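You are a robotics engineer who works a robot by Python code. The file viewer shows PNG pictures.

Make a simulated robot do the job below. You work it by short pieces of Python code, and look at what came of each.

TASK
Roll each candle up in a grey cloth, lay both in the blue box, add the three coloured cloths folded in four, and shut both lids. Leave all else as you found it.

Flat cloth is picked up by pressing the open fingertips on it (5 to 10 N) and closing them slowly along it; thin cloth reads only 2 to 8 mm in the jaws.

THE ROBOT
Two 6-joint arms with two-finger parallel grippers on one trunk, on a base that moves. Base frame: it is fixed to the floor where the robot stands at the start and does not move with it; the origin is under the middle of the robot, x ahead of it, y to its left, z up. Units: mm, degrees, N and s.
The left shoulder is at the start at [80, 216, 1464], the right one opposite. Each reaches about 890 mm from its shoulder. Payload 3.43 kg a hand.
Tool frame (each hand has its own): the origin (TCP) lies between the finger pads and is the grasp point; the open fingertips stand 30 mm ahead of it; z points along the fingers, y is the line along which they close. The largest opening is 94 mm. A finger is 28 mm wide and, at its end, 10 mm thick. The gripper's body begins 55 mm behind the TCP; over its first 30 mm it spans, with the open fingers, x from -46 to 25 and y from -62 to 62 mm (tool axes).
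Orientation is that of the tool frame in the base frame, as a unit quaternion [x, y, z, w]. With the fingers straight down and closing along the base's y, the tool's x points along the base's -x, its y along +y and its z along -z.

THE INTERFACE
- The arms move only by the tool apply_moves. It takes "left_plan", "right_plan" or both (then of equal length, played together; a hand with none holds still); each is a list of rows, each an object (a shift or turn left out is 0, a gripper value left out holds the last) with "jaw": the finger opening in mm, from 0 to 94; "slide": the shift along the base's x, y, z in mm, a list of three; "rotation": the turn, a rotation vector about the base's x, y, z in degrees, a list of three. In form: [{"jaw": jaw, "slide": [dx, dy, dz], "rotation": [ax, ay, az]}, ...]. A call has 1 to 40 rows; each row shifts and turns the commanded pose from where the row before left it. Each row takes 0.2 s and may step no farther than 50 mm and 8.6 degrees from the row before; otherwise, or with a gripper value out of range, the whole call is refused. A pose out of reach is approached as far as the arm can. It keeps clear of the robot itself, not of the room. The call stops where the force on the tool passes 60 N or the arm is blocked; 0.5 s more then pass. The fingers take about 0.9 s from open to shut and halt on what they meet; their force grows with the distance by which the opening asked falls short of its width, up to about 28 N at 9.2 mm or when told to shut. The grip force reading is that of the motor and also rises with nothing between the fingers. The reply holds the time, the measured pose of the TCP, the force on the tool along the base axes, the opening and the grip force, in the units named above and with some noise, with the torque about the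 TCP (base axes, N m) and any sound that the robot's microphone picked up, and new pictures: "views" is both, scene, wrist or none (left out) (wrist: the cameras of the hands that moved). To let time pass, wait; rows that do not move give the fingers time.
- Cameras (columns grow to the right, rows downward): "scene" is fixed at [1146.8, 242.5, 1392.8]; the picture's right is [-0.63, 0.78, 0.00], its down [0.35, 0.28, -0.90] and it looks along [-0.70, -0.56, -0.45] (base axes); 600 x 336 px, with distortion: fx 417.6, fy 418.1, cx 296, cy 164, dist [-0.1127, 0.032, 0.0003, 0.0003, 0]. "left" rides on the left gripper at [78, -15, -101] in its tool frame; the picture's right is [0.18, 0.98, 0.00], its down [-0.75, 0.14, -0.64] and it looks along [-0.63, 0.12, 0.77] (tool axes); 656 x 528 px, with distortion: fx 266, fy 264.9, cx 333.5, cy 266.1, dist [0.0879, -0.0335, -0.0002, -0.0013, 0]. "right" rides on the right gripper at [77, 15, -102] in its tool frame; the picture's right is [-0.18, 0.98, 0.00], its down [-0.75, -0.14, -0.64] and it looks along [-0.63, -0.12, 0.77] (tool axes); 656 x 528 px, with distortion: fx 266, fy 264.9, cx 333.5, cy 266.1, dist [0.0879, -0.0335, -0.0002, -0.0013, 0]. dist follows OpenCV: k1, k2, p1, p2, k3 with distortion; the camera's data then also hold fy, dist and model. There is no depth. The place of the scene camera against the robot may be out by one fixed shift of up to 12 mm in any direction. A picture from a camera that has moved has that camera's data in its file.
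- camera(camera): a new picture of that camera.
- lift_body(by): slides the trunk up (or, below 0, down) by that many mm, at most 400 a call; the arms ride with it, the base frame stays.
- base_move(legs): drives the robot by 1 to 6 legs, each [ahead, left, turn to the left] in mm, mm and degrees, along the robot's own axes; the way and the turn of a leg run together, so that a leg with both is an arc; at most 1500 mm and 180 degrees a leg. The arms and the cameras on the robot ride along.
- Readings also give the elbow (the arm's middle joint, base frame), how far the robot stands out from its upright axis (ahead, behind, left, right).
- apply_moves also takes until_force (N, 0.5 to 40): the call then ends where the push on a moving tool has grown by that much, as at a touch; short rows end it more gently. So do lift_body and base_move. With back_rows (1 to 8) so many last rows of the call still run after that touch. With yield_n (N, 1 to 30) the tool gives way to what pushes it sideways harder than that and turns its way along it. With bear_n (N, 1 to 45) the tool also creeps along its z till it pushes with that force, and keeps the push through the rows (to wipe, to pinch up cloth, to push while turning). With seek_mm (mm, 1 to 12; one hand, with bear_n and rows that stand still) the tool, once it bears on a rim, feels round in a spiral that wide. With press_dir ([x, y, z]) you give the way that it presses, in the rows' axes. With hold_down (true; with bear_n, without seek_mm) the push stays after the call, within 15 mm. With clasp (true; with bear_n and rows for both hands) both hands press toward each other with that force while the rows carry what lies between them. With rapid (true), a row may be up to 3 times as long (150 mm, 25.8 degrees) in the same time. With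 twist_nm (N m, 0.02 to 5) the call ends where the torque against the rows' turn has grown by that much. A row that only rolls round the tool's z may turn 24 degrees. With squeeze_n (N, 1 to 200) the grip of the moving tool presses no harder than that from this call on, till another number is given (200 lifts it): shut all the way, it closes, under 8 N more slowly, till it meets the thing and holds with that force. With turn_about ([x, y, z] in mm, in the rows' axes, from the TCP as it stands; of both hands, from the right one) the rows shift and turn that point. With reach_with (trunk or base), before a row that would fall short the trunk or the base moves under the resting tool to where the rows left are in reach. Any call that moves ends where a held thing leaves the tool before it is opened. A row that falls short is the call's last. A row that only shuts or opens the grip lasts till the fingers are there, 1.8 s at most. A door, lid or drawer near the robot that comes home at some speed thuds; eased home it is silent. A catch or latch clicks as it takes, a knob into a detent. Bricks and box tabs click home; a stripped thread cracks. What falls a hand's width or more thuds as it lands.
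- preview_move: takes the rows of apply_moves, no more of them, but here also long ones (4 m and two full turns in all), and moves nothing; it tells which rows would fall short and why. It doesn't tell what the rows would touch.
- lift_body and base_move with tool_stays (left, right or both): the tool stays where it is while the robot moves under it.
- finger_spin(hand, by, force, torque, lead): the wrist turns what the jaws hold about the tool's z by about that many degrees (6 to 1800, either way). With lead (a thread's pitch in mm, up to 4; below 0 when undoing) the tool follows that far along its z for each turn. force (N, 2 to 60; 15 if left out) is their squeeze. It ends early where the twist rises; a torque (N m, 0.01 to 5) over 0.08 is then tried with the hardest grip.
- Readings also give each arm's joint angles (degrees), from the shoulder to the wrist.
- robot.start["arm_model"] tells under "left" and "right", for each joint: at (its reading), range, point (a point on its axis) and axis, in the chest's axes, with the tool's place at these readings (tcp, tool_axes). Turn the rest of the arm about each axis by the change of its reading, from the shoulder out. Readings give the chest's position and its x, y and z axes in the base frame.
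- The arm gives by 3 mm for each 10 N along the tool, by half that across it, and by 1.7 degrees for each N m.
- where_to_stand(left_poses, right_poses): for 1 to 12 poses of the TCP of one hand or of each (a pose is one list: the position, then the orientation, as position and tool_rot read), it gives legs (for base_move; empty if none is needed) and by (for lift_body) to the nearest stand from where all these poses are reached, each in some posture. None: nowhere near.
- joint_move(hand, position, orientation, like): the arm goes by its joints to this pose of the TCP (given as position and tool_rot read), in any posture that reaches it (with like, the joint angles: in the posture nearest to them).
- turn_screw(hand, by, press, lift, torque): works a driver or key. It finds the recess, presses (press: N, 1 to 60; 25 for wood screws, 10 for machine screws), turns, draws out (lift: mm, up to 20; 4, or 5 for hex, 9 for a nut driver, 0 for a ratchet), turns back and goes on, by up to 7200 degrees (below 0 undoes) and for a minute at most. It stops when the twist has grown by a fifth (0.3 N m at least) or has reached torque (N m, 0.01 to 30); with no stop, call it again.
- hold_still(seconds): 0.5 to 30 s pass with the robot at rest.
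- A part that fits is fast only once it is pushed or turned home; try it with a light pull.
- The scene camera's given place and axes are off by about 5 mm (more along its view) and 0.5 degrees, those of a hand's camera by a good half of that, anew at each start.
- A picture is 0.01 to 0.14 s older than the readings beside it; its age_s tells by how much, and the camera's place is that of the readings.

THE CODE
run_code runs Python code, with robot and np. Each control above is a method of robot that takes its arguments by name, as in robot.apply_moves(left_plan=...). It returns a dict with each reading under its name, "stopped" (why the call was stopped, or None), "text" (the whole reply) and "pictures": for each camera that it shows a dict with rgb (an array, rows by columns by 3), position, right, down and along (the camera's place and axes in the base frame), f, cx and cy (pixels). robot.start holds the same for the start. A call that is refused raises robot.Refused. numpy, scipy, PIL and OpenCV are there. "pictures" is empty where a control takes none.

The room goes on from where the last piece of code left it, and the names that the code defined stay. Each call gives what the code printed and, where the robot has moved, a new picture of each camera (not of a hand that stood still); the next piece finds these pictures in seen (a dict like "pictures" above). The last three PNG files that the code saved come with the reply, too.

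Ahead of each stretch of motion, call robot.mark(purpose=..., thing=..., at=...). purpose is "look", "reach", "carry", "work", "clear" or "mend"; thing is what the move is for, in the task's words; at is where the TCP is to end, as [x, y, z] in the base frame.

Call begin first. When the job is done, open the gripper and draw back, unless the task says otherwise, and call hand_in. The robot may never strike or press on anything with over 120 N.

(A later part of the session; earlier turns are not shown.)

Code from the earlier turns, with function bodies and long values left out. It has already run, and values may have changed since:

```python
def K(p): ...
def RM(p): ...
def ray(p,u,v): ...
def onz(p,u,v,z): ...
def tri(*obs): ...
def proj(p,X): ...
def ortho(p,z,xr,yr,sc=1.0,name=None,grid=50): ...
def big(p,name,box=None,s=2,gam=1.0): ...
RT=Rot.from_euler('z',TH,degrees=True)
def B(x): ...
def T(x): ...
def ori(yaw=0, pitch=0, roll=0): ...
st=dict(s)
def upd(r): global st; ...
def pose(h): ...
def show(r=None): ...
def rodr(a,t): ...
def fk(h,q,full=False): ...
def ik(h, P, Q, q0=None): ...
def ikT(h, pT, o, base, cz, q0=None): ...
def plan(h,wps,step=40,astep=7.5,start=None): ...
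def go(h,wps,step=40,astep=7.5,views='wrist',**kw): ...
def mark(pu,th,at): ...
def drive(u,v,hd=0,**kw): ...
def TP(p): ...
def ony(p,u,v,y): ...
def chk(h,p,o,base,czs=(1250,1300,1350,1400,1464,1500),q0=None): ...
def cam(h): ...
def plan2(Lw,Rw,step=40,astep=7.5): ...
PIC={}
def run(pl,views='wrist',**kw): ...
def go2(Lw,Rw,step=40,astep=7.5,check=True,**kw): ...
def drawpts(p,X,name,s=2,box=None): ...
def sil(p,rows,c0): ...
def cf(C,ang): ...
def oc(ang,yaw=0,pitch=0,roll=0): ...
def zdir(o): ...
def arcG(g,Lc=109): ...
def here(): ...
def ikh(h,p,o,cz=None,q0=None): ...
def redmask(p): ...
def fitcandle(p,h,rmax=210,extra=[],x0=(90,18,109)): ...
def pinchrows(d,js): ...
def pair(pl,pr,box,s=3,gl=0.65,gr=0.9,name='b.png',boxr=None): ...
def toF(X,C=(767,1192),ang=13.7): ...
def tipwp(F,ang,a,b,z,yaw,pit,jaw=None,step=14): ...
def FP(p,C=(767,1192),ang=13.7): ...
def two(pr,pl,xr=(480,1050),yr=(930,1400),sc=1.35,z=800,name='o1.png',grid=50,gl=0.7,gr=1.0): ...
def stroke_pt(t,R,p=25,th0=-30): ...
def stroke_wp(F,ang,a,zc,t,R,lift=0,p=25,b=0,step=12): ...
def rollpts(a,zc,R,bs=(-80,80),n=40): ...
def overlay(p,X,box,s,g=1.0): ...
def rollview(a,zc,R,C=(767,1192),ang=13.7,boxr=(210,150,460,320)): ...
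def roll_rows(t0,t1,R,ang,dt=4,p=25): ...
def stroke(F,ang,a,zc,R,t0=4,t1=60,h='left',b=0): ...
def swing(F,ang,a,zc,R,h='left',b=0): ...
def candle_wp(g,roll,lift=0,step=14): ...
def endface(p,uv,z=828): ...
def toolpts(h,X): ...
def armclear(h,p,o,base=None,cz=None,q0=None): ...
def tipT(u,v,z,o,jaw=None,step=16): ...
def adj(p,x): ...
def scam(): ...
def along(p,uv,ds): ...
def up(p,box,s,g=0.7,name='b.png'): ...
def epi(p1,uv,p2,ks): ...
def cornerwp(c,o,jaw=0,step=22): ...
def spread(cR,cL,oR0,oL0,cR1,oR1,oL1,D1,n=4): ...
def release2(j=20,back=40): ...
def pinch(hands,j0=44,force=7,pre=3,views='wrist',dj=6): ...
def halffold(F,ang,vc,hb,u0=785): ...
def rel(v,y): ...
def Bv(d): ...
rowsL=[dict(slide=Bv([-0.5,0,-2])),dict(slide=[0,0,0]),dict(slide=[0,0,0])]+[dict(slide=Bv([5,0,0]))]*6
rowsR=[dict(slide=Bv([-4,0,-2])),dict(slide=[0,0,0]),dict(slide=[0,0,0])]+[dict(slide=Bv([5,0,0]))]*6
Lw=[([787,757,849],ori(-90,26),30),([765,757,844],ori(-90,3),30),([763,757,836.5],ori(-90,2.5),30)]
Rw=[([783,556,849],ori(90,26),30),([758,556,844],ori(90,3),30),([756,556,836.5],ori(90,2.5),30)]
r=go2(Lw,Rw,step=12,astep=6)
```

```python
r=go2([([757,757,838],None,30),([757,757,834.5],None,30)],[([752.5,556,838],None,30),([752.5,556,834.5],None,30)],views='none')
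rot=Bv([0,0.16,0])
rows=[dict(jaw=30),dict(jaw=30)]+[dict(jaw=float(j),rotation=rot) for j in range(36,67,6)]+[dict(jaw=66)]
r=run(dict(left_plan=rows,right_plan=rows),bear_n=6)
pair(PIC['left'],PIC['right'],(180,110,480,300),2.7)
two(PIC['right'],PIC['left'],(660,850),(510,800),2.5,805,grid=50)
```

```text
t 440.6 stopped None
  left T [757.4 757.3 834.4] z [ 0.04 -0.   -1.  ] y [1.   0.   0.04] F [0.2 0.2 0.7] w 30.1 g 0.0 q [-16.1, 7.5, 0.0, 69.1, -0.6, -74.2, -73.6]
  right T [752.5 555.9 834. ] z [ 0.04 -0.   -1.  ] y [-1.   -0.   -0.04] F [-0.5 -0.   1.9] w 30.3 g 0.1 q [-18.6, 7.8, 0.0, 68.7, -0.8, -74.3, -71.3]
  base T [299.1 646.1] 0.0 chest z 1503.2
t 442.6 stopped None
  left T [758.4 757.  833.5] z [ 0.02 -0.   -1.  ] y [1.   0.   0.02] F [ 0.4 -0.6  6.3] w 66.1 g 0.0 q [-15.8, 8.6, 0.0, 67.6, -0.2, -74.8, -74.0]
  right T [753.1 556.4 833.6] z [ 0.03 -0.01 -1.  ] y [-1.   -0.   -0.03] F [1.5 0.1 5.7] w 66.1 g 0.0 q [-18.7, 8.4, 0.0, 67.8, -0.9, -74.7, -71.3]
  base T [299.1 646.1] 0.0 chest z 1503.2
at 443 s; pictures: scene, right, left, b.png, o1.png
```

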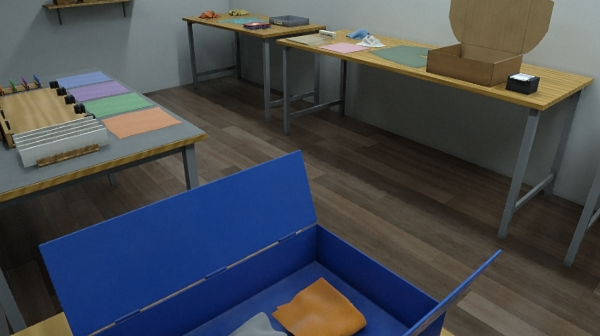

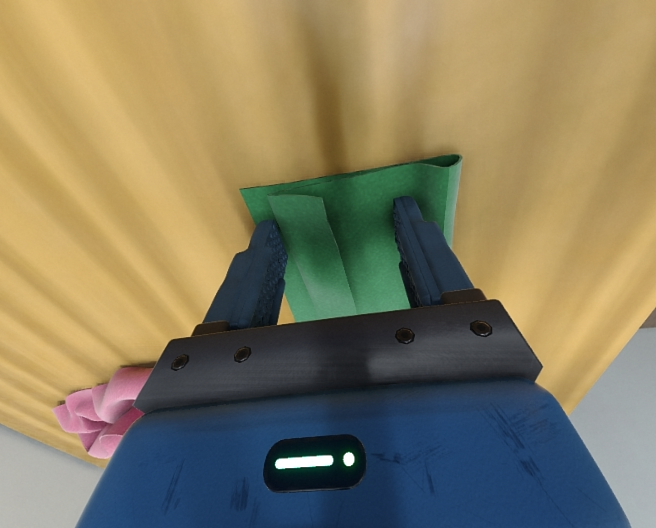

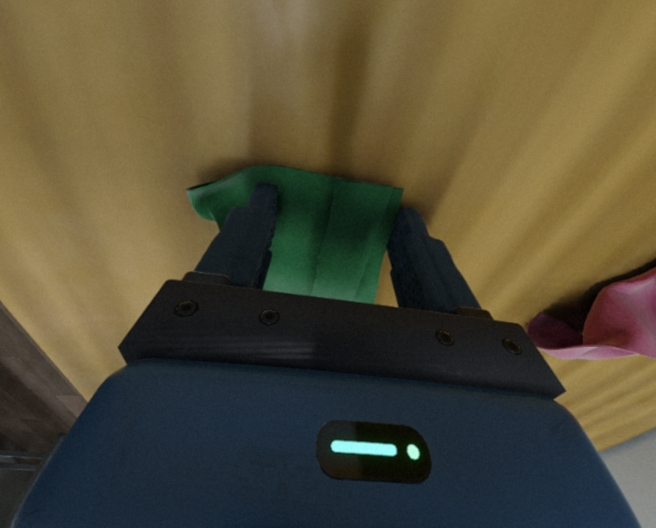

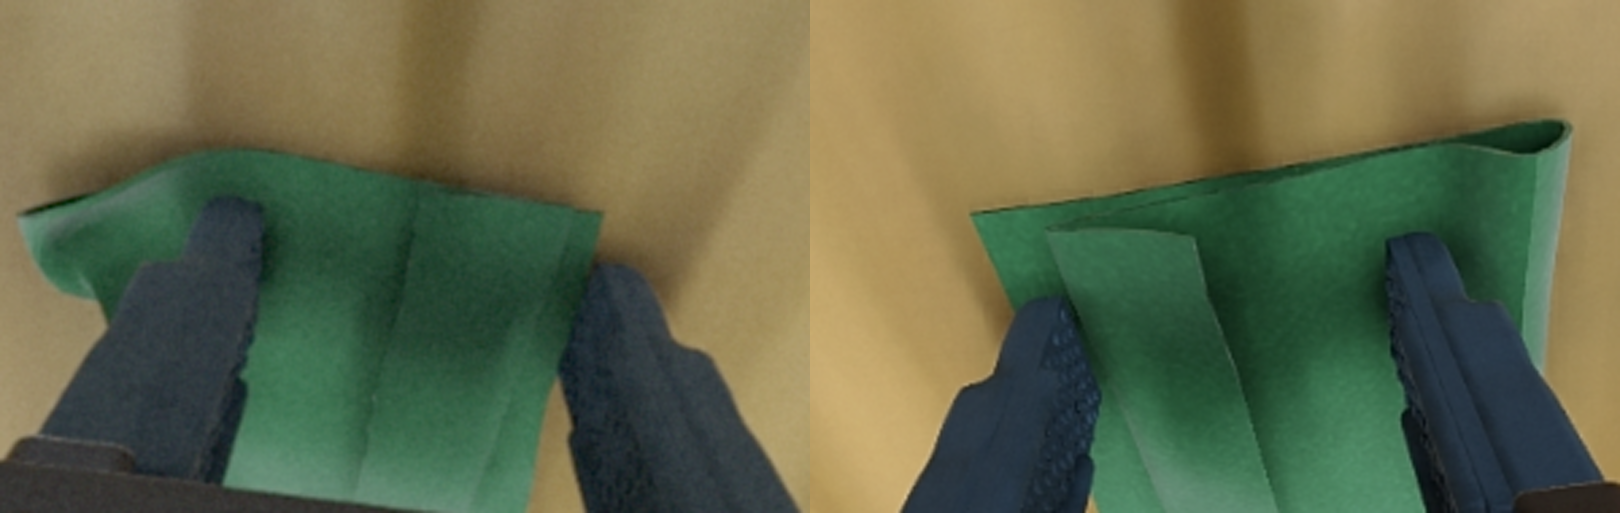

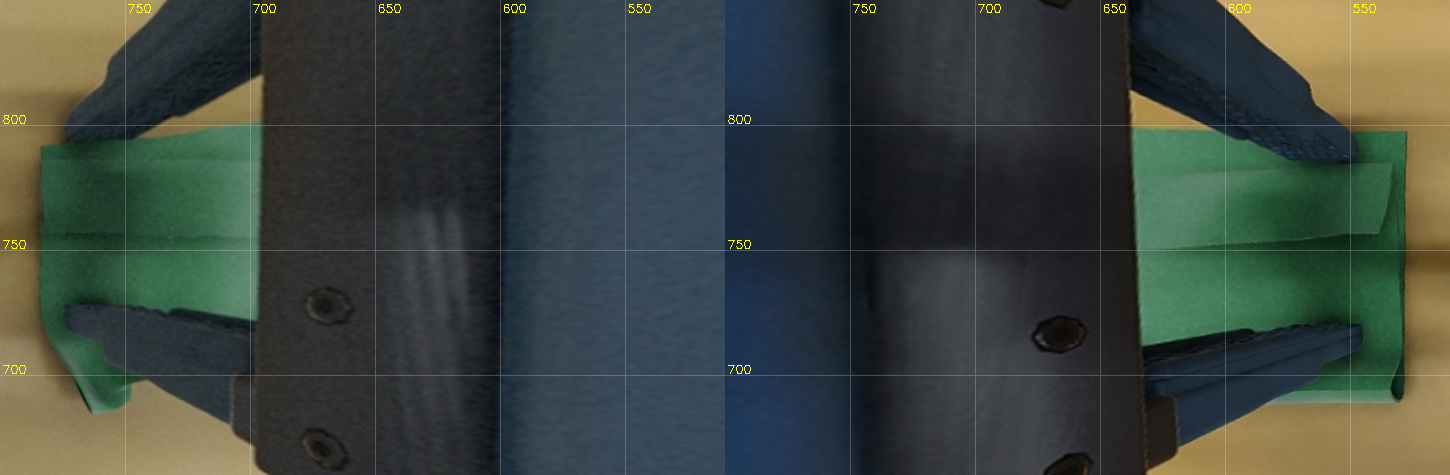

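```python
Rw=[([753,556,836],ori(90,2),66),([770,549,835.6],ori(90,2),66,12),([795,549,835.6],ori(90,2),66,9),([808,556,839],ori(90,2),66,7),([826,575,841],ori(90,2),66,9)]
mark('mend','green cloth flap',Rw[-1][0])
r=go2(None,Rw,step=10)
pl=cam('left')
pair(pl,PIC['right'],(180,110,520,320),2.4)
```

```text
t 445.4 stopped None
  left T [758.4 757.1 833.6] z [ 0.02 -0.   -1.  ] y [1.   0.   0.02] F [ 0.3 -1.   5.3] w 66.3 g 0.0 q [-15.8, 8.5, 0.0, 67.6, -0.2, -74.9, -74.0]
  right T [825.8 574.2 839.3] z [ 0.03  0.   -1.  ] y [-1.    0.01 -0.03] F [0.3 0.2 0.1] w 66.8 g 0.1 q [-17.7, 23.1, 0.0, 47.5, -0.5, -69.1, -71.6]
  base T [299.1 646.1] 0.0 chest z 1503.2
at 445 s; pictures: scene, right, b.png
```

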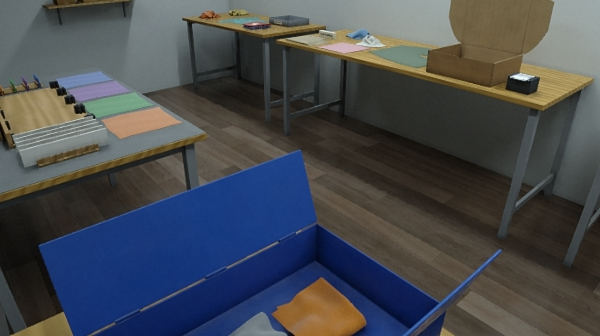

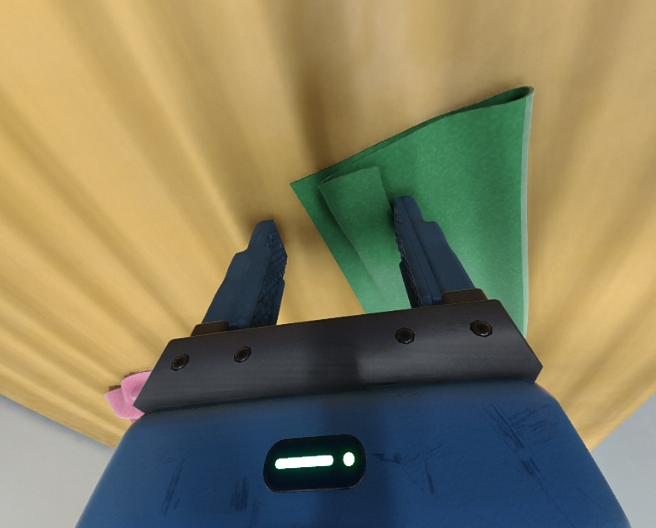

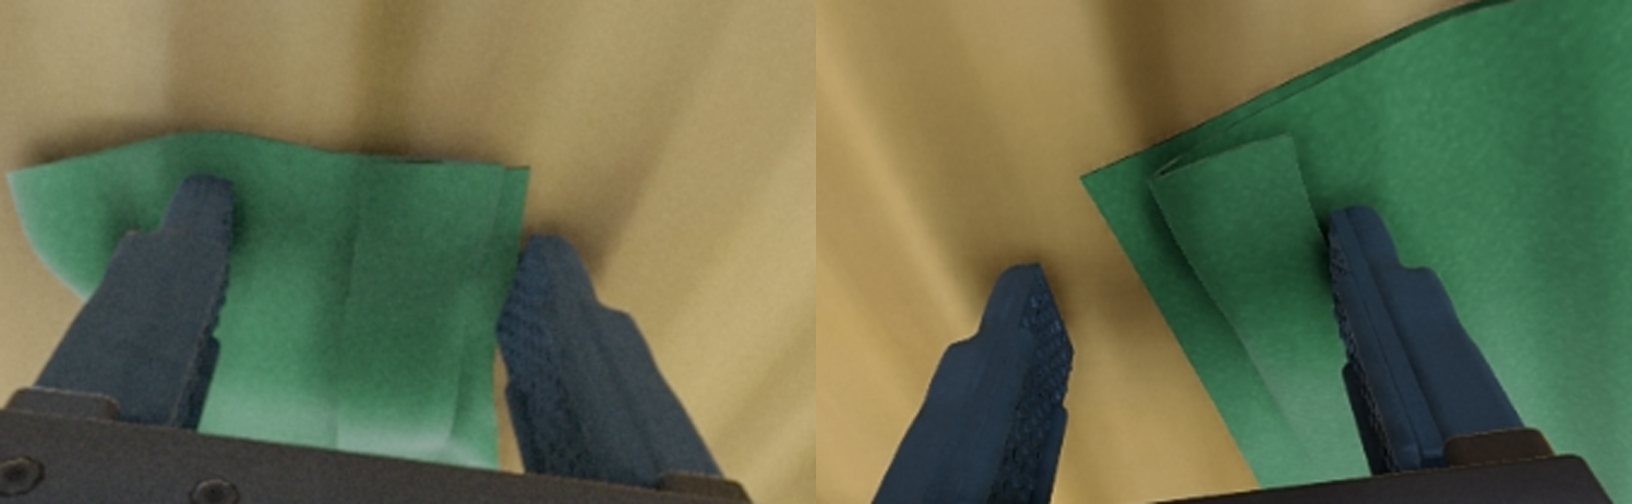

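```python
pr=cam('right')
big(pr,'b.png',(280,140,460,320),6,0.8)
two(pr,pl,(660,880),(510,800),2.5,805,grid=50)
```

```text
at 445 s; pictures: b.png, o1.png
```

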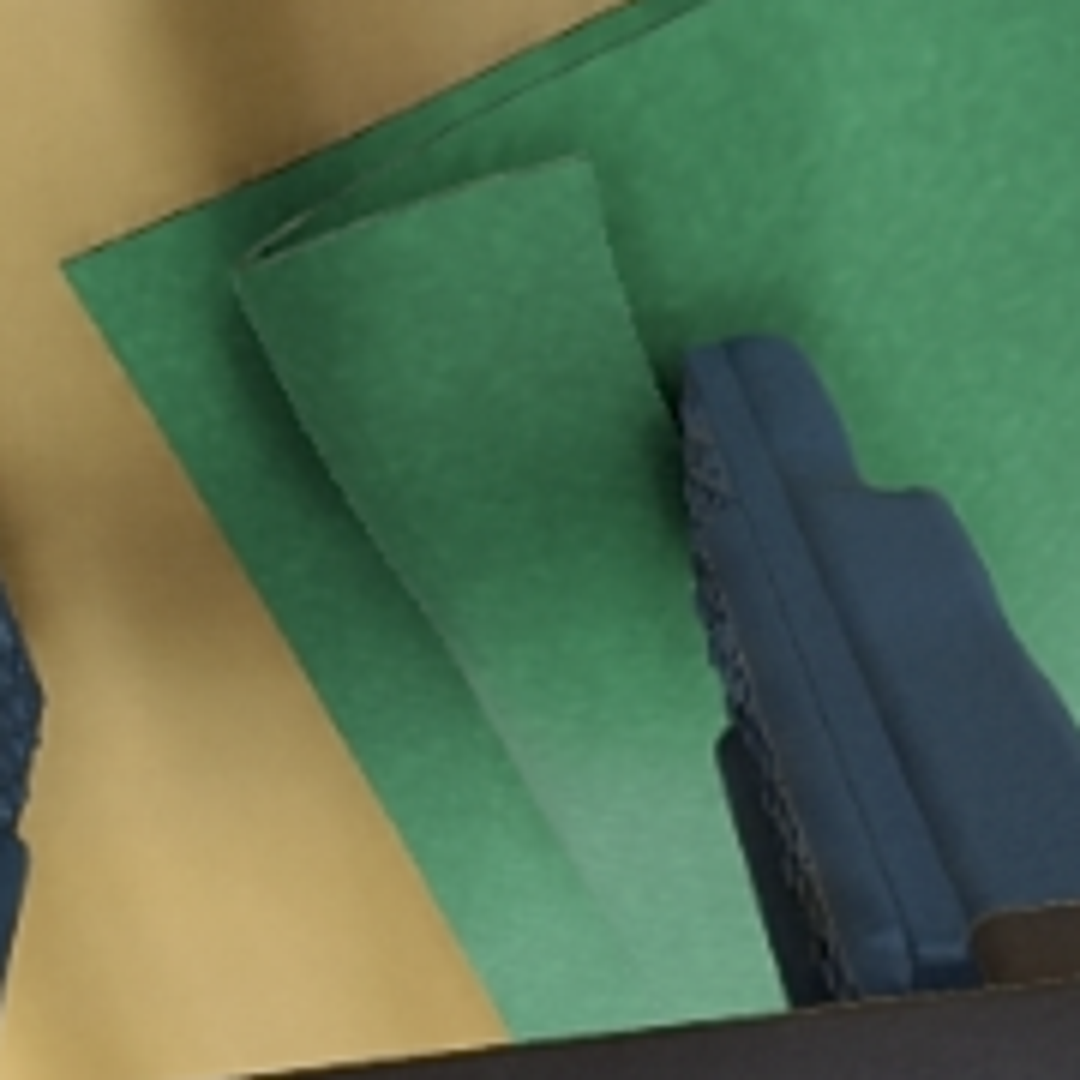

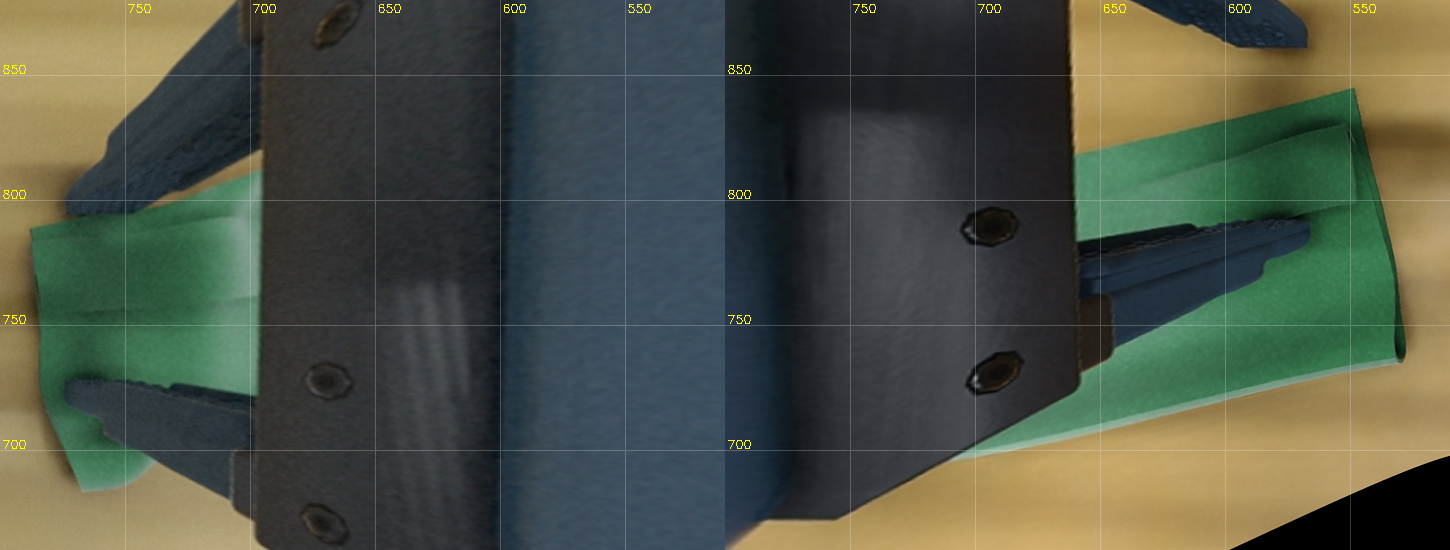

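```python
for i in range(4):
    r=robot.camera(camera='left')
print([k for k in r.keys()]); print([k for k in st.keys()])
r=robot.hold_still(seconds=0.5); print(r['text'])
```

```text
['stopped', 'text', 'taken', 'pictures']
['stopped', 'text', 'time', 'left_position', 'left_tool_rot', 'left_force', 'left_ft_torque', 'left_width', 'left_grip_force', 'left_joint angles', 'left_elbow', 'right_position', 'right_tool_rot', 'right_force', 'right_ft_torque', 'right_width', 'right_grip_force', 'right_joint angles', 'right_elbow', 'trunk travel left (down, up)', 'robot x, y, heading', 'stands out', 'chest position', 'chest axes', 'pictures', 'arm_model', "left joints allow a turn about the tool's z of", "right joints allow a turn about the tool's z of", 'stopped in row 5 (right hand)', 'left_mean force', 'right_mean force', 'stopped in row 4 (right hand)']
time: 445.9
left_position: [896.2, 587.6, 833.6]
left_tool_rot: [0.775, 0.632, 0.007, 0.01]
left_force: [0.2, -0.8, 5.3]
left_mean force: [0.29, -0.77, 5.17]
left_ft_torque: [0.07, 0.31, 0.09]
left_width: 66.3
left_grip_force: 0.0
left_joint angles: [-15.8, 8.6, 0.0, 67.6, -0.2, -74.8, -74.0]
left_elbow: [626.0, 728.0, 1150.0]
right_position: [924.6, 394.7, 839.2]
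right_tool_rot: [-0.628, 0.778, -0.01, 0.009]
right_force: [0.2, 0.0, 0.0]
right_mean force: [0.12, 0.07, 0.04]
right_ft_torque: [-0.15, -0.02, 0.09]
right_width: 66.8
right_grip_force: 0.1
right_joint angles: [-17.7, 23.0, 0.0, 47.6, -0.4, -69.1, -71.7]
right_elbow: [633.0, 366.0, 1184.0]
trunk travel left (down, up): [-835.0, 5.0]
robot x, y, heading: [423.9, 572.0, -11.7]
stands out: [580.0, 390.0, 350.0, 340.0]
chest position: [423.6, 574.4, 1503.2]
chest axes: [[0.9792, -0.2031, 0.0], [0.2031, 0.9792, 0.0001], [-0.0001, -0.0001, 1.0]]
at 446 s; pictures: scene
```

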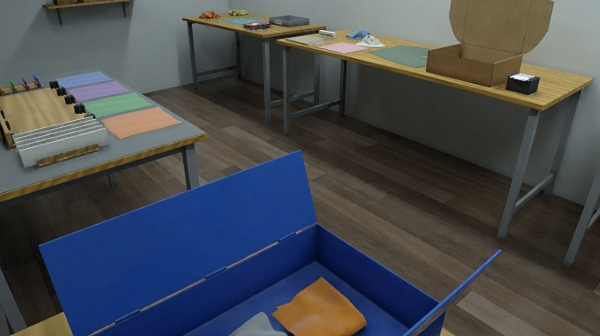

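```python
Rw=[([815,571,841],oc(6,90,1),66,10),([811.3,563.5,839],oc(13,90,-1),60,8),([811.3,563.5,834],oc(13,90,-1),60,5)]
mark('mend','green cloth flap',Rw[-1][0])
r=go2(None,Rw,step=10)
pr=PIC['right']
big(pr,'b.png',(240,120,440,320),5.5,0.8)
```

```text
t 447.3 stopped None
  left T [758.3 757.1 833.6] z [ 0.02 -0.   -1.  ] y [1.   0.   0.02] F [ 0.3 -0.9  5.3] w 66.3 g 0.0 q [-15.8, 8.6, 0.0, 67.6, -0.2, -74.8, -74.0]
  right T [810.4 563.3 833.2] z [-0.01 -0.   -1.  ] y [-0.97 -0.22  0.01] F [-0.4 -1.3  2.1] w 59.7 g 0.0 q [-16.9, 21.3, 0.0, 49.2, -0.1, -71.0, -86.1]
  base T [299.1 646.1] 0.0 chest z 1503.2
at 447 s; pictures: scene, right, b.png
```

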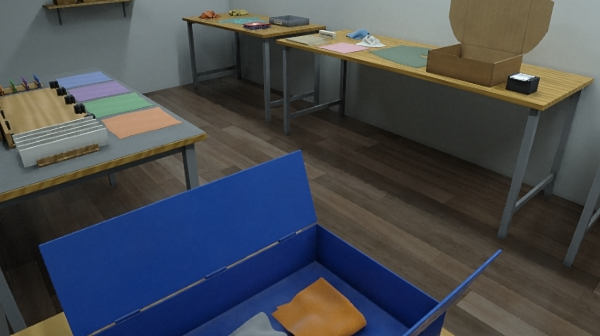

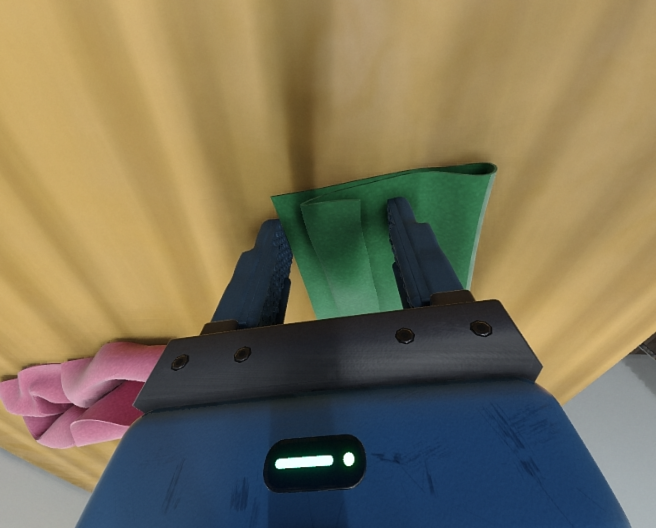

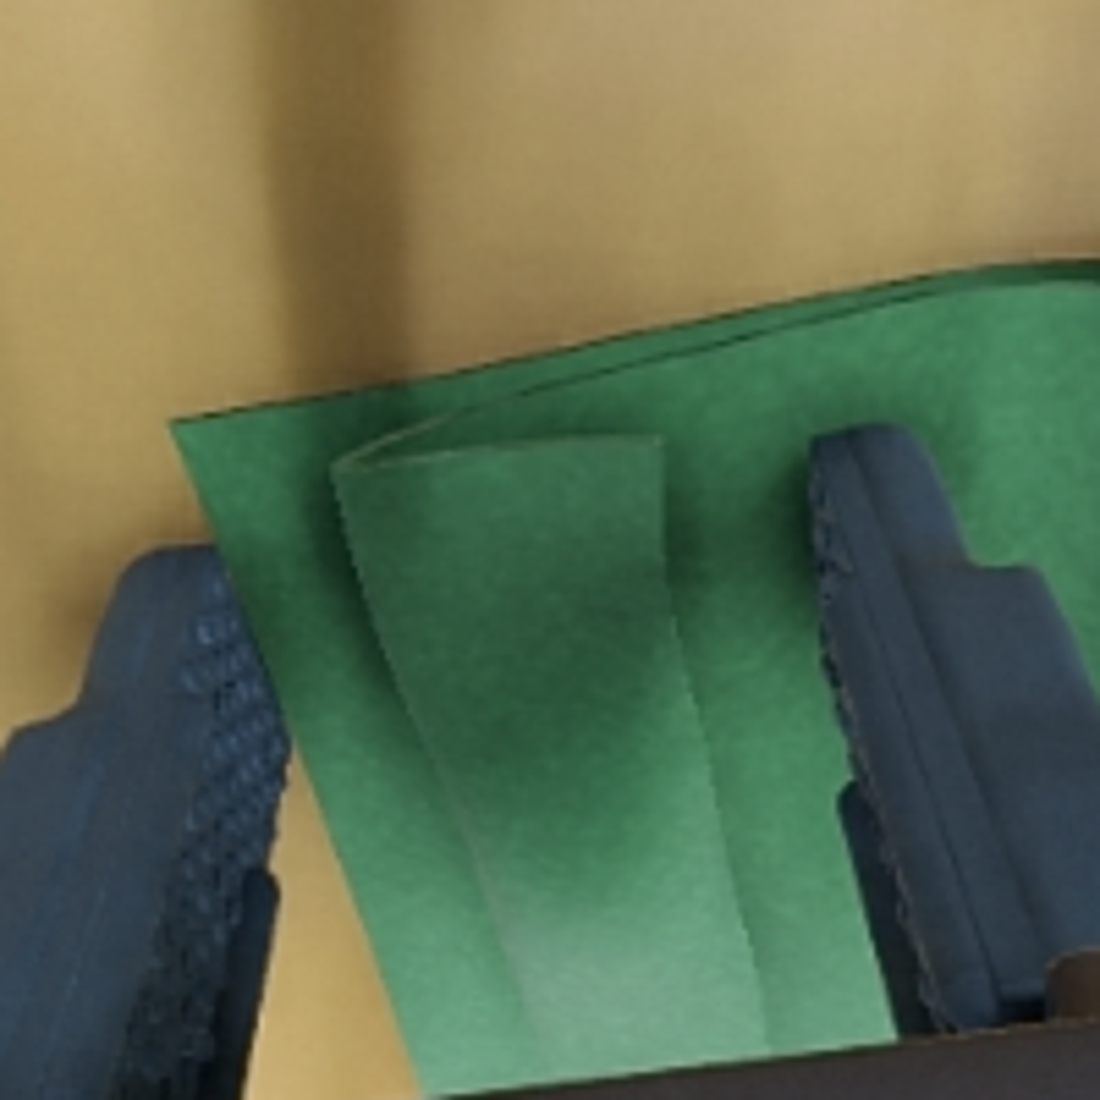

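```python
rows=[dict(jaw=54,slide=Bv([1.5,0.3,1.2]))]+[dict(jaw=float(j)) for j in (48,42,36,31)]+[dict(jaw=float(j),rotation=Bv([-0.45,2,0])) for j in (26,21,16,13)]+[dict(jaw=13)]
r=run(dict(right_plan=rows))
pr=PIC['right']
big(pr,'b.png',(240,120,440,320),5.5,0.8)
```

```text
t 449.8 stopped None
  left T [758.4 757.1 833.5] z [ 0.02 -0.   -1.  ] y [1.   0.   0.02] F [-0.1 -0.9  6.6] w 66.3 g 0.0 q [-15.8, 8.6, 0.0, 67.6, -0.2, -74.8, -74.0]
  right T [812.8 563.7 834.4] z [-0.15 -0.03 -0.99] y [-0.96 -0.22  0.15] F [ 0.4 -0.3  0.4] w 13.5 g 1.0 q [-16.4, 30.3, 0.0, 33.8, 0.8, -72.7, -86.9]
  base T [299.1 646.1] 0.0 chest z 1503.2
at 450 s; pictures: scene, right, b.png
```

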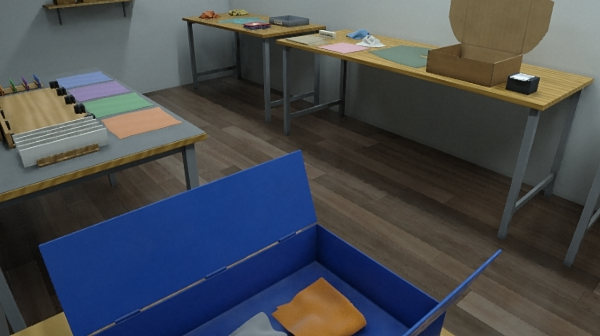

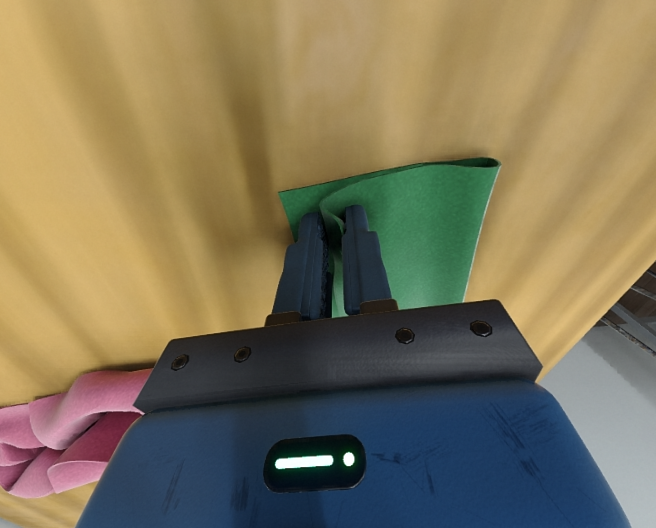

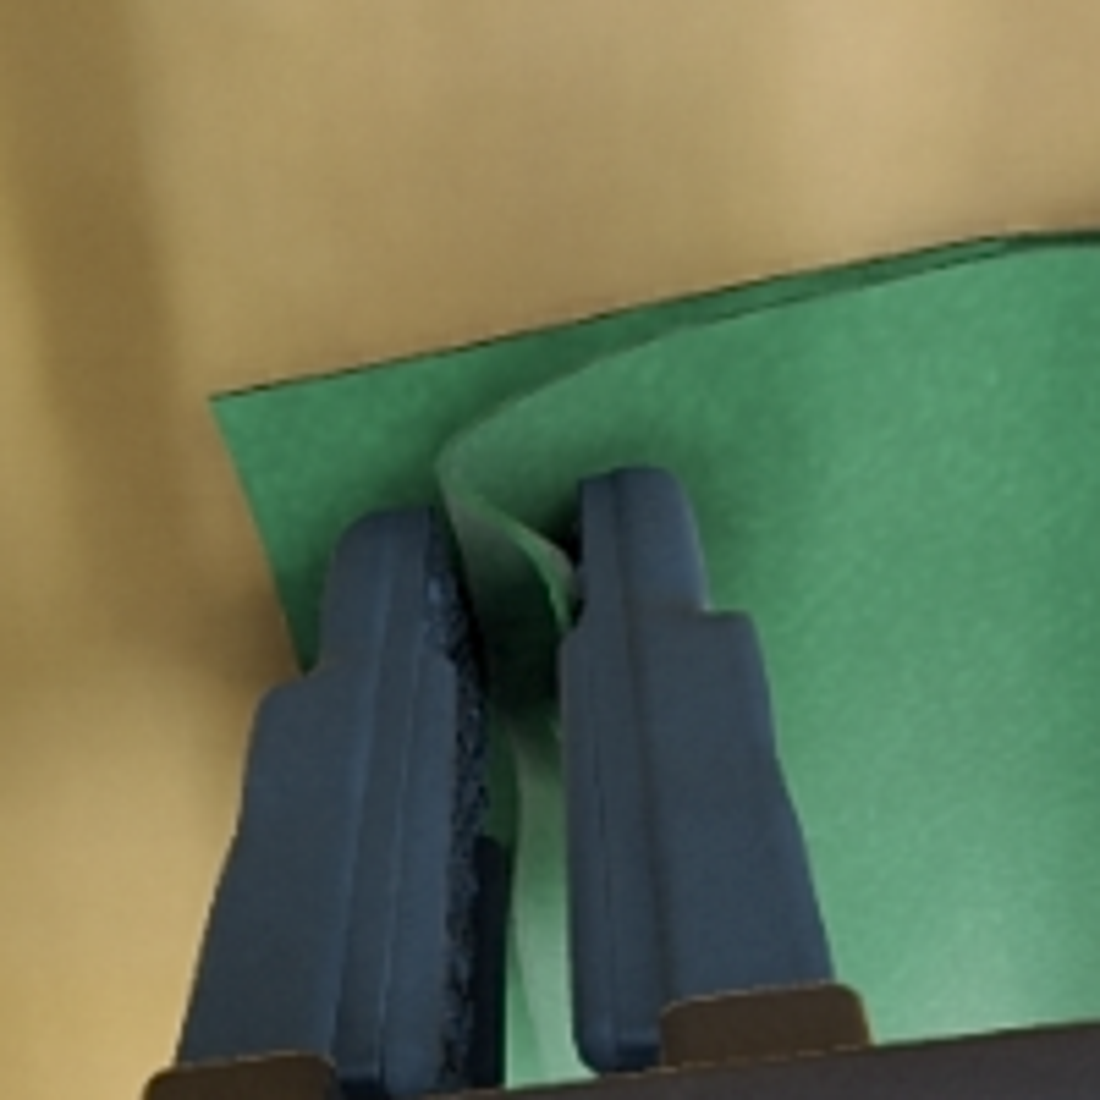

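```python
P,Q=pose('right');p_=T(P)
Rw=[(p_,None,0),(p_,None,0),(p_,None,0),([812,561,855],oc(11,90,-10),0,10),([800,560,885],oc(8,90,-12),0,12)]
r=go2(None,Rw,step=12)
pl=cam('left')
pair(pl,PIC['right'],(180,90,520,320),2.4)
```

```text
t 457.0 stopped None
  left T [758.4 757.  833.6] z [ 0.02 -0.   -1.  ] y [1.   0.   0.02] F [ 0.2 -0.8  5.4] w 66.3 g 0.1 q [-15.8, 8.6, 0.0, 67.6, -0.2, -74.8, -74.0]
  right T [799.1 559.7 885.2] z [-0.21 -0.03 -0.98] y [-0.97 -0.14  0.21] F [ 1.1 -0.9  1. ] w 2.9 g 5.6 q [-16.1, 23.6, 0.0, 54.8, 1.5, -90.5, -82.3]
  base T [299.1 646.1] 0.0 chest z 1503.2
at 457 s; pictures: scene, right, b.png
```

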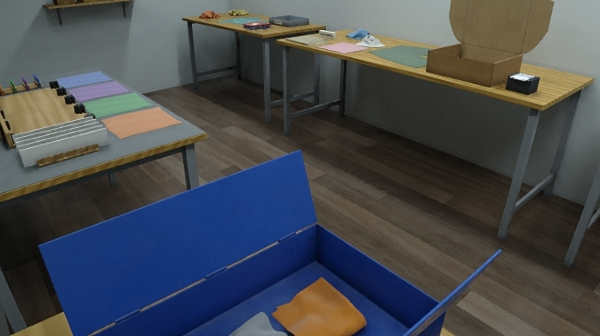

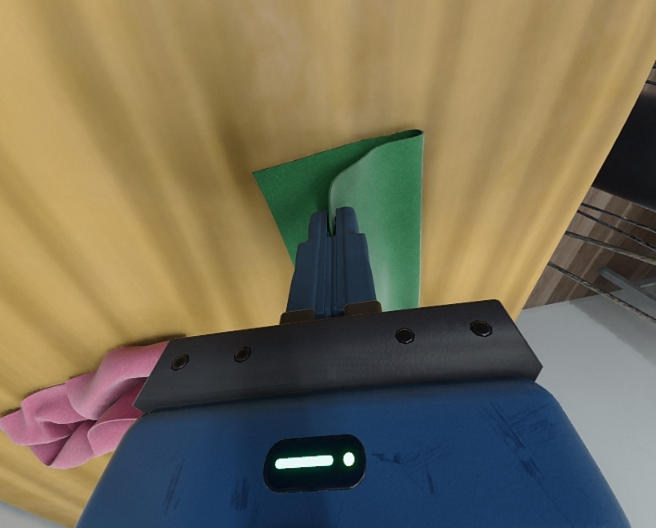

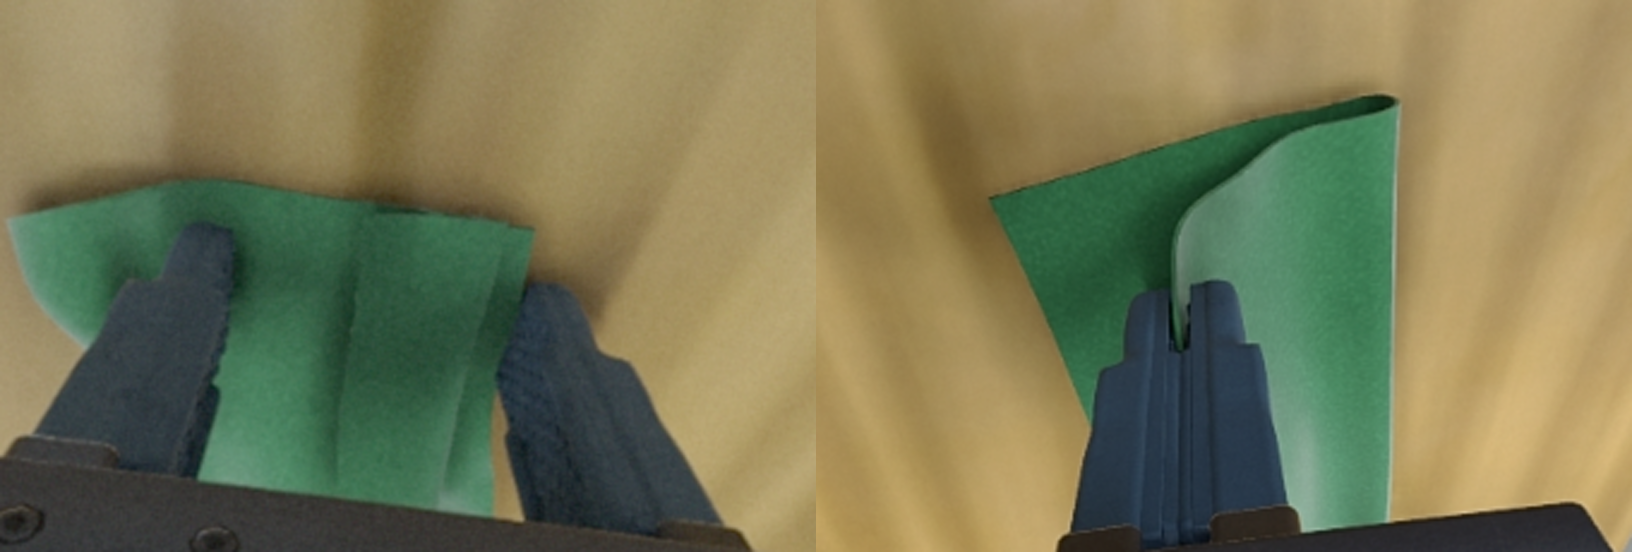

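```python
r=go2(None,[([783,568,922],oc(4,90,-8),0,12)],step=12)
pl=cam('left')
pair(pl,PIC['right'],(180,90,520,320),2.4)
```

```text
t 458.5 stopped None
  left T [758.4 757.  833.6] z [ 0.02 -0.   -1.  ] y [1.   0.   0.02] F [ 0.  -0.6  5.4] w 66.3 g 0.0 q [-15.8, 8.6, 0.0, 67.6, -0.2, -74.8, -74.0]
  right T [782.8 568.8 922.4] z [-0.13 -0.01 -0.99] y [-0.99 -0.07  0.13] F [ 0.  -1.2  1. ] w 2.9 g 5.9 q [-17.6, 16.2, 0.0, 73.3, 2.0, -97.0, -76.1]
  base T [299.1 646.1] 0.0 chest z 1503.2
at 458 s; pictures: scene, right, b.png
```

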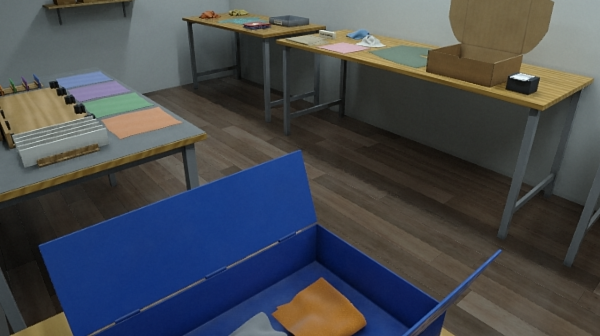

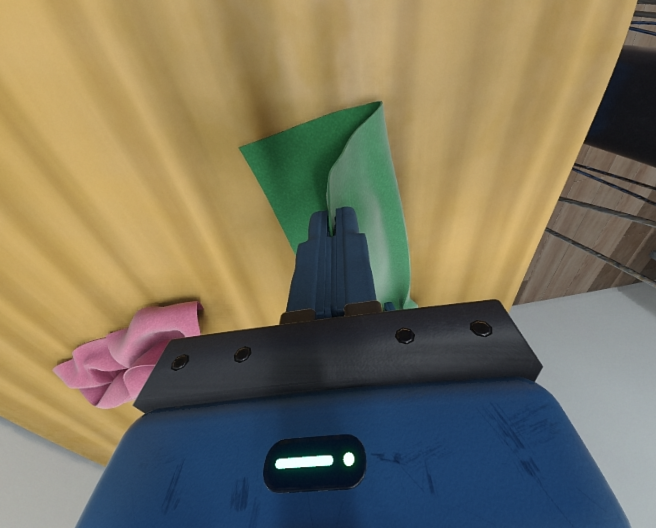

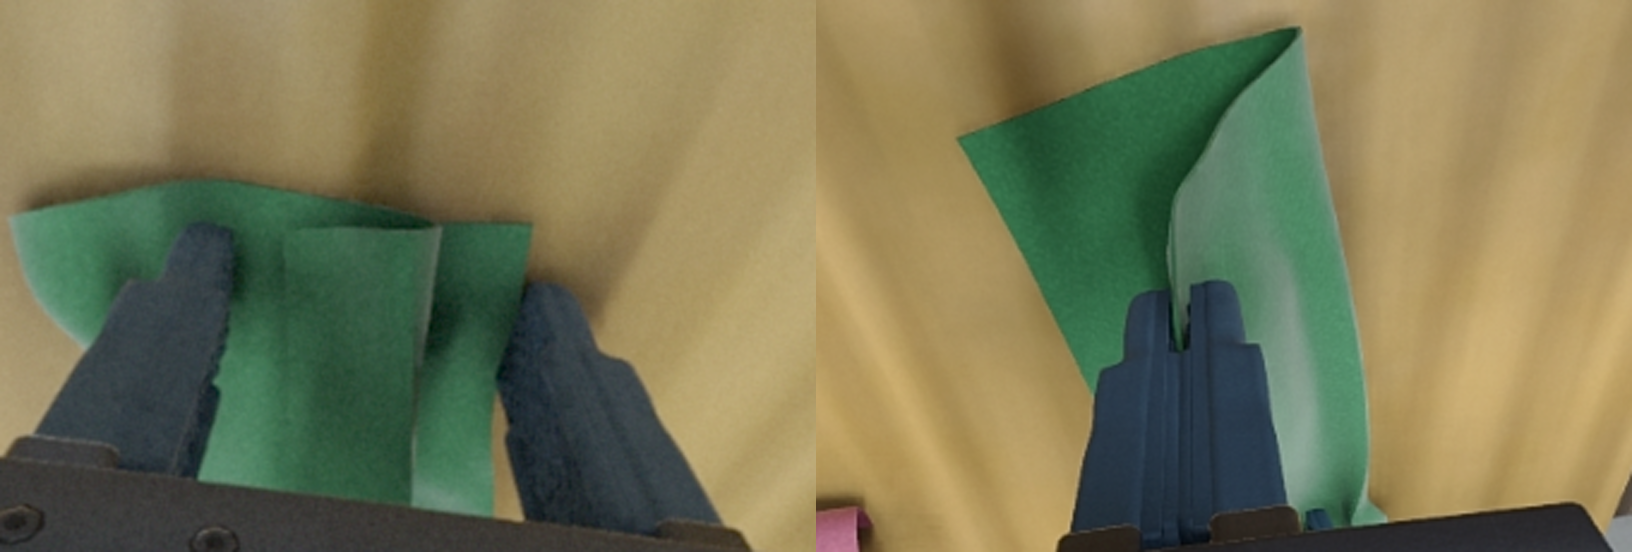

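```python
pl=cam('left')
big(pl,'b.png',(240,140,440,320),5.5,0.55)
for nm,(x,y) in dict(flapcorner=(180+289/2.4,90+231/2.4),crease=(180+440/2.4,90+227/2.4)).items():
    print(nm,[onz(pl,x,y,z).round(1).tolist() for z in (803,810,817,824,831)])
print(pl['position'])
```

```text
flapcorner [[739.8, 774.8, 803.0], [740.0, 778.0, 810.0], [740.2, 781.1, 817.0], [740.3, 784.2, 824.0], [740.5, 787.4, 831.0]]
crease [[771.6, 781.4, 803.0], [770.0, 784.2, 810.0], [768.5, 787.0, 817.0], [767.0, 789.8, 824.0], [765.5, 792.6, 831.0]]
[742.87427584 834.17732545 935.4       ]
at 458 s; pictures: b.png
```

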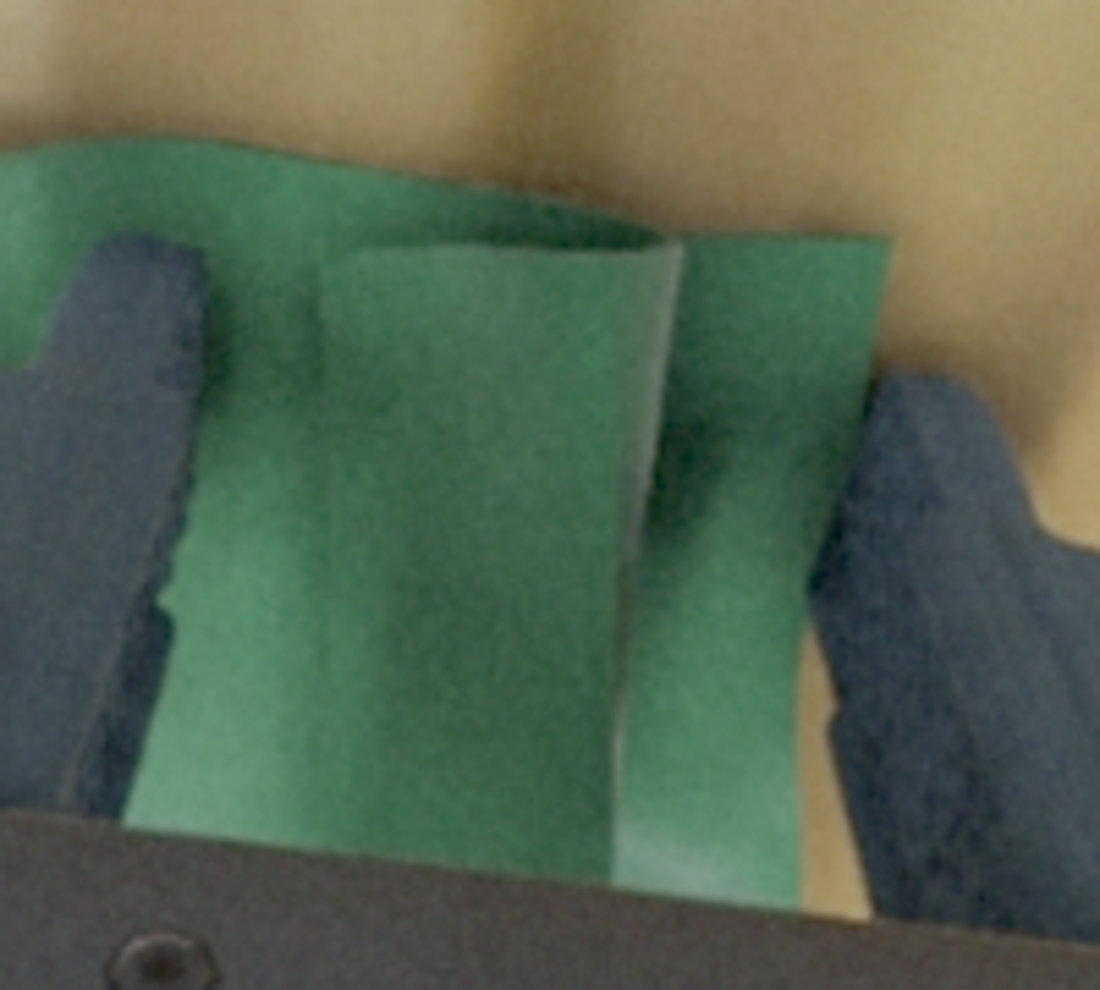

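```python
rows=[dict(jaw=62,slide=Bv([0,0,2.8])),dict(jaw=56,slide=Bv([-2,4,0])),dict(jaw=48,slide=Bv([-1,3,0]))]+[dict(jaw=float(j)) for j in (42,36,31)]+[dict(jaw=float(j),rotation=Bv([0,2,0]),slide=Bv([1,0,0])) for j in (26,21,16,13)]+[dict(jaw=13)]
mark('mend','green cloth flap',[759,764,836])
r=run(dict(left_plan=rows))
big(PIC['left'],'b.png',(240,140,440,320),5.5,0.55)
```

```text
t 466.9 stopped None
  left T [758.7 764.3 834. ] z [-0.11 -0.01 -0.99] y [ 0.99  0.   -0.11] F [0.1 0.2 0.7] w 12.4 g 0.0 q [-13.7, 13.1, 0.0, 61.4, 1.9, -80.5, -76.5]
  right T [783.3 568.8 922. ] z [-0.14 -0.01 -0.99] y [-0.99 -0.07  0.14] F [ 0.3 -1.3  1.1] w 2.9 g 5.5 q [-17.6, 16.2, 0.0, 73.2, 2.0, -97.0, -76.1]
  base T [299.1 646.1] 0.0 chest z 1503.2
at 467 s; pictures: scene, left, b.png
```

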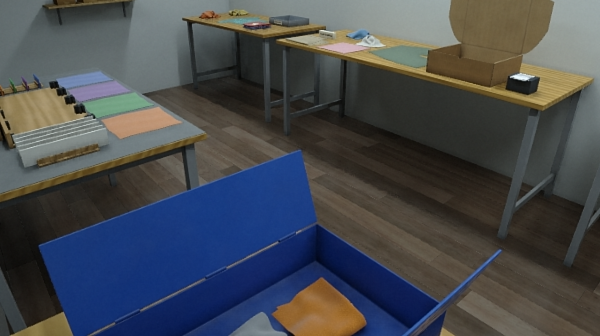

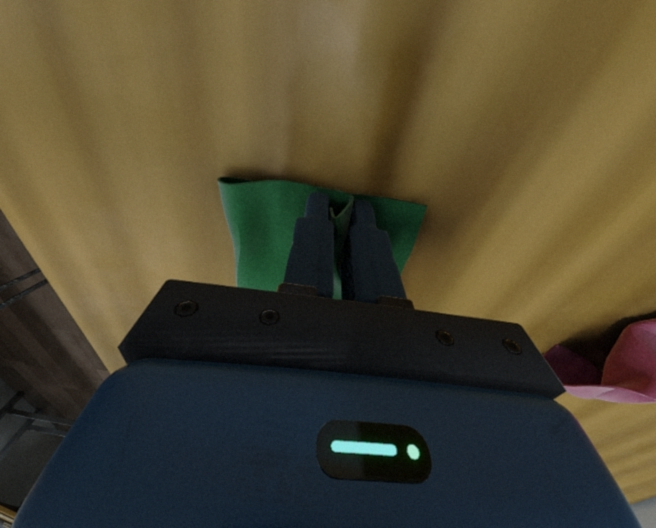

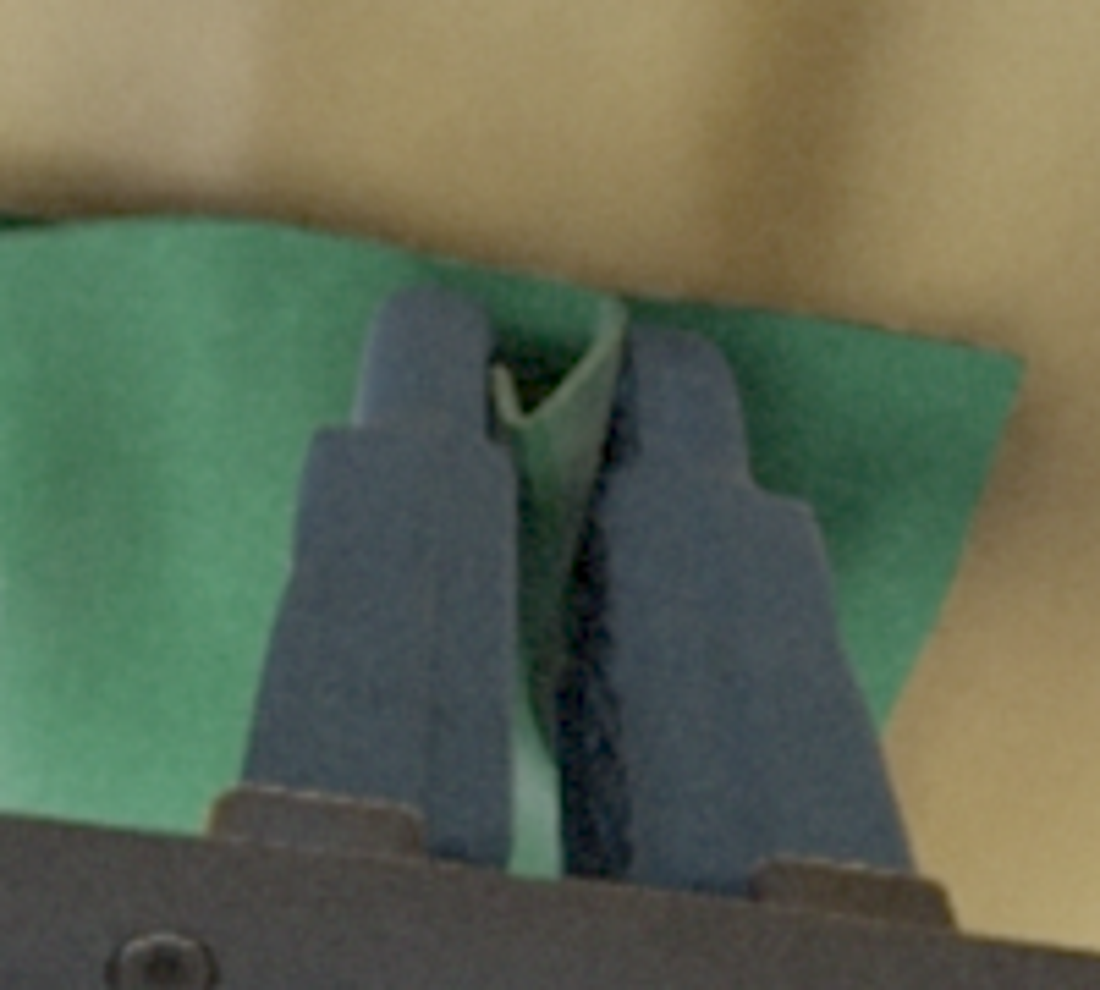

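```python
print(onz(PIC['right'],240,147,801),onz(PIC['left'],240+1024/5.5,140+357/5.5,801))
r=run(dict(left_plan=[dict(jaw=0),dict(jaw=0)]),views='none')
def F2(a,b,z,C=(812,668),ang=11.5):
    t=np.radians(ang);return np.array([C[0]+a*np.cos(t)-b*np.sin(t),C[1]+a*np.sin(t)+b*np.cos(t),z])
Lw=[tipT(*F2(-50,98,840),oc(5,-90,-3),0,14),tipT(*F2(-112,106,892),oc(11.5,-90,3),0,14)]
Rw=[tipT(*F2(-60,-103,893),oc(7,90,-4),0,14),tipT(*F2(-112,-106,892),oc(11.5,90,3),0,14)]
print([np.round(w[0]) for w in Lw+Rw])
mark('mend','green cloth',Rw[-1][0])
r=go2(Lw,Rw,step=14)
pair(PIC['left'],PIC['right'],(180,60,520,320),2.4)
two(PIC['right'],PIC['left'],(620,880),(490,820),2.2,801,grid=50)
```

```text
[834.36479823 543.69116141 801.        ] [802.49747172 784.76781788 801.        ]
t 472.5 stopped None
  left T [758.9 764.3 834.4] z [-0.11 -0.01 -0.99] y [ 0.99  0.   -0.11] F [-0.2  0.1  0.8] w 6.6 g 10.8 q [-13.7, 13.1, 0.0, 61.4, 1.9, -80.5, -76.5]
  right T [783.2 568.8 922.1] z [-0.14 -0.01 -0.99] y [-0.99 -0.07  0.14] F [ 0.1 -1.2  1.2] w 2.9 g 5.9 q [-17.6, 16.2, 0.0, 73.2, 2.0, -97.0, -76.1]
  base T [299.1 646.1] 0.0 chest z 1503.2
[array([745., 754., 870.]), array([680., 749., 922.]), array([776., 555., 923.]), array([722., 541., 922.])]
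t 474.9 stopped None
  left T [679.1 749.1 922.5] z [ 0.05  0.01 -1.  ] y [0.98 0.2  0.05] F [ 0.6 -0.3  0.2] w 6.6 g 10.6 q [-22.1, -6.8, 0.0, 101.4, -1.8, -92.2, -56.4]
  right T [721.7 541.9 922.4] z [ 0.05  0.01 -1.  ] y [-0.98 -0.21 -0.05] F [ 0.2 -0.2  1.5] w 2.9 g 4.8 q [-18.0, -1.1, 0.0, 95.4, -0.6, -91.4, -83.9]
  base T [299.1 646.1] 0.0 chest z 1503.2
at 475 s; pictures: scene, right, left, b.png, o1.png
```

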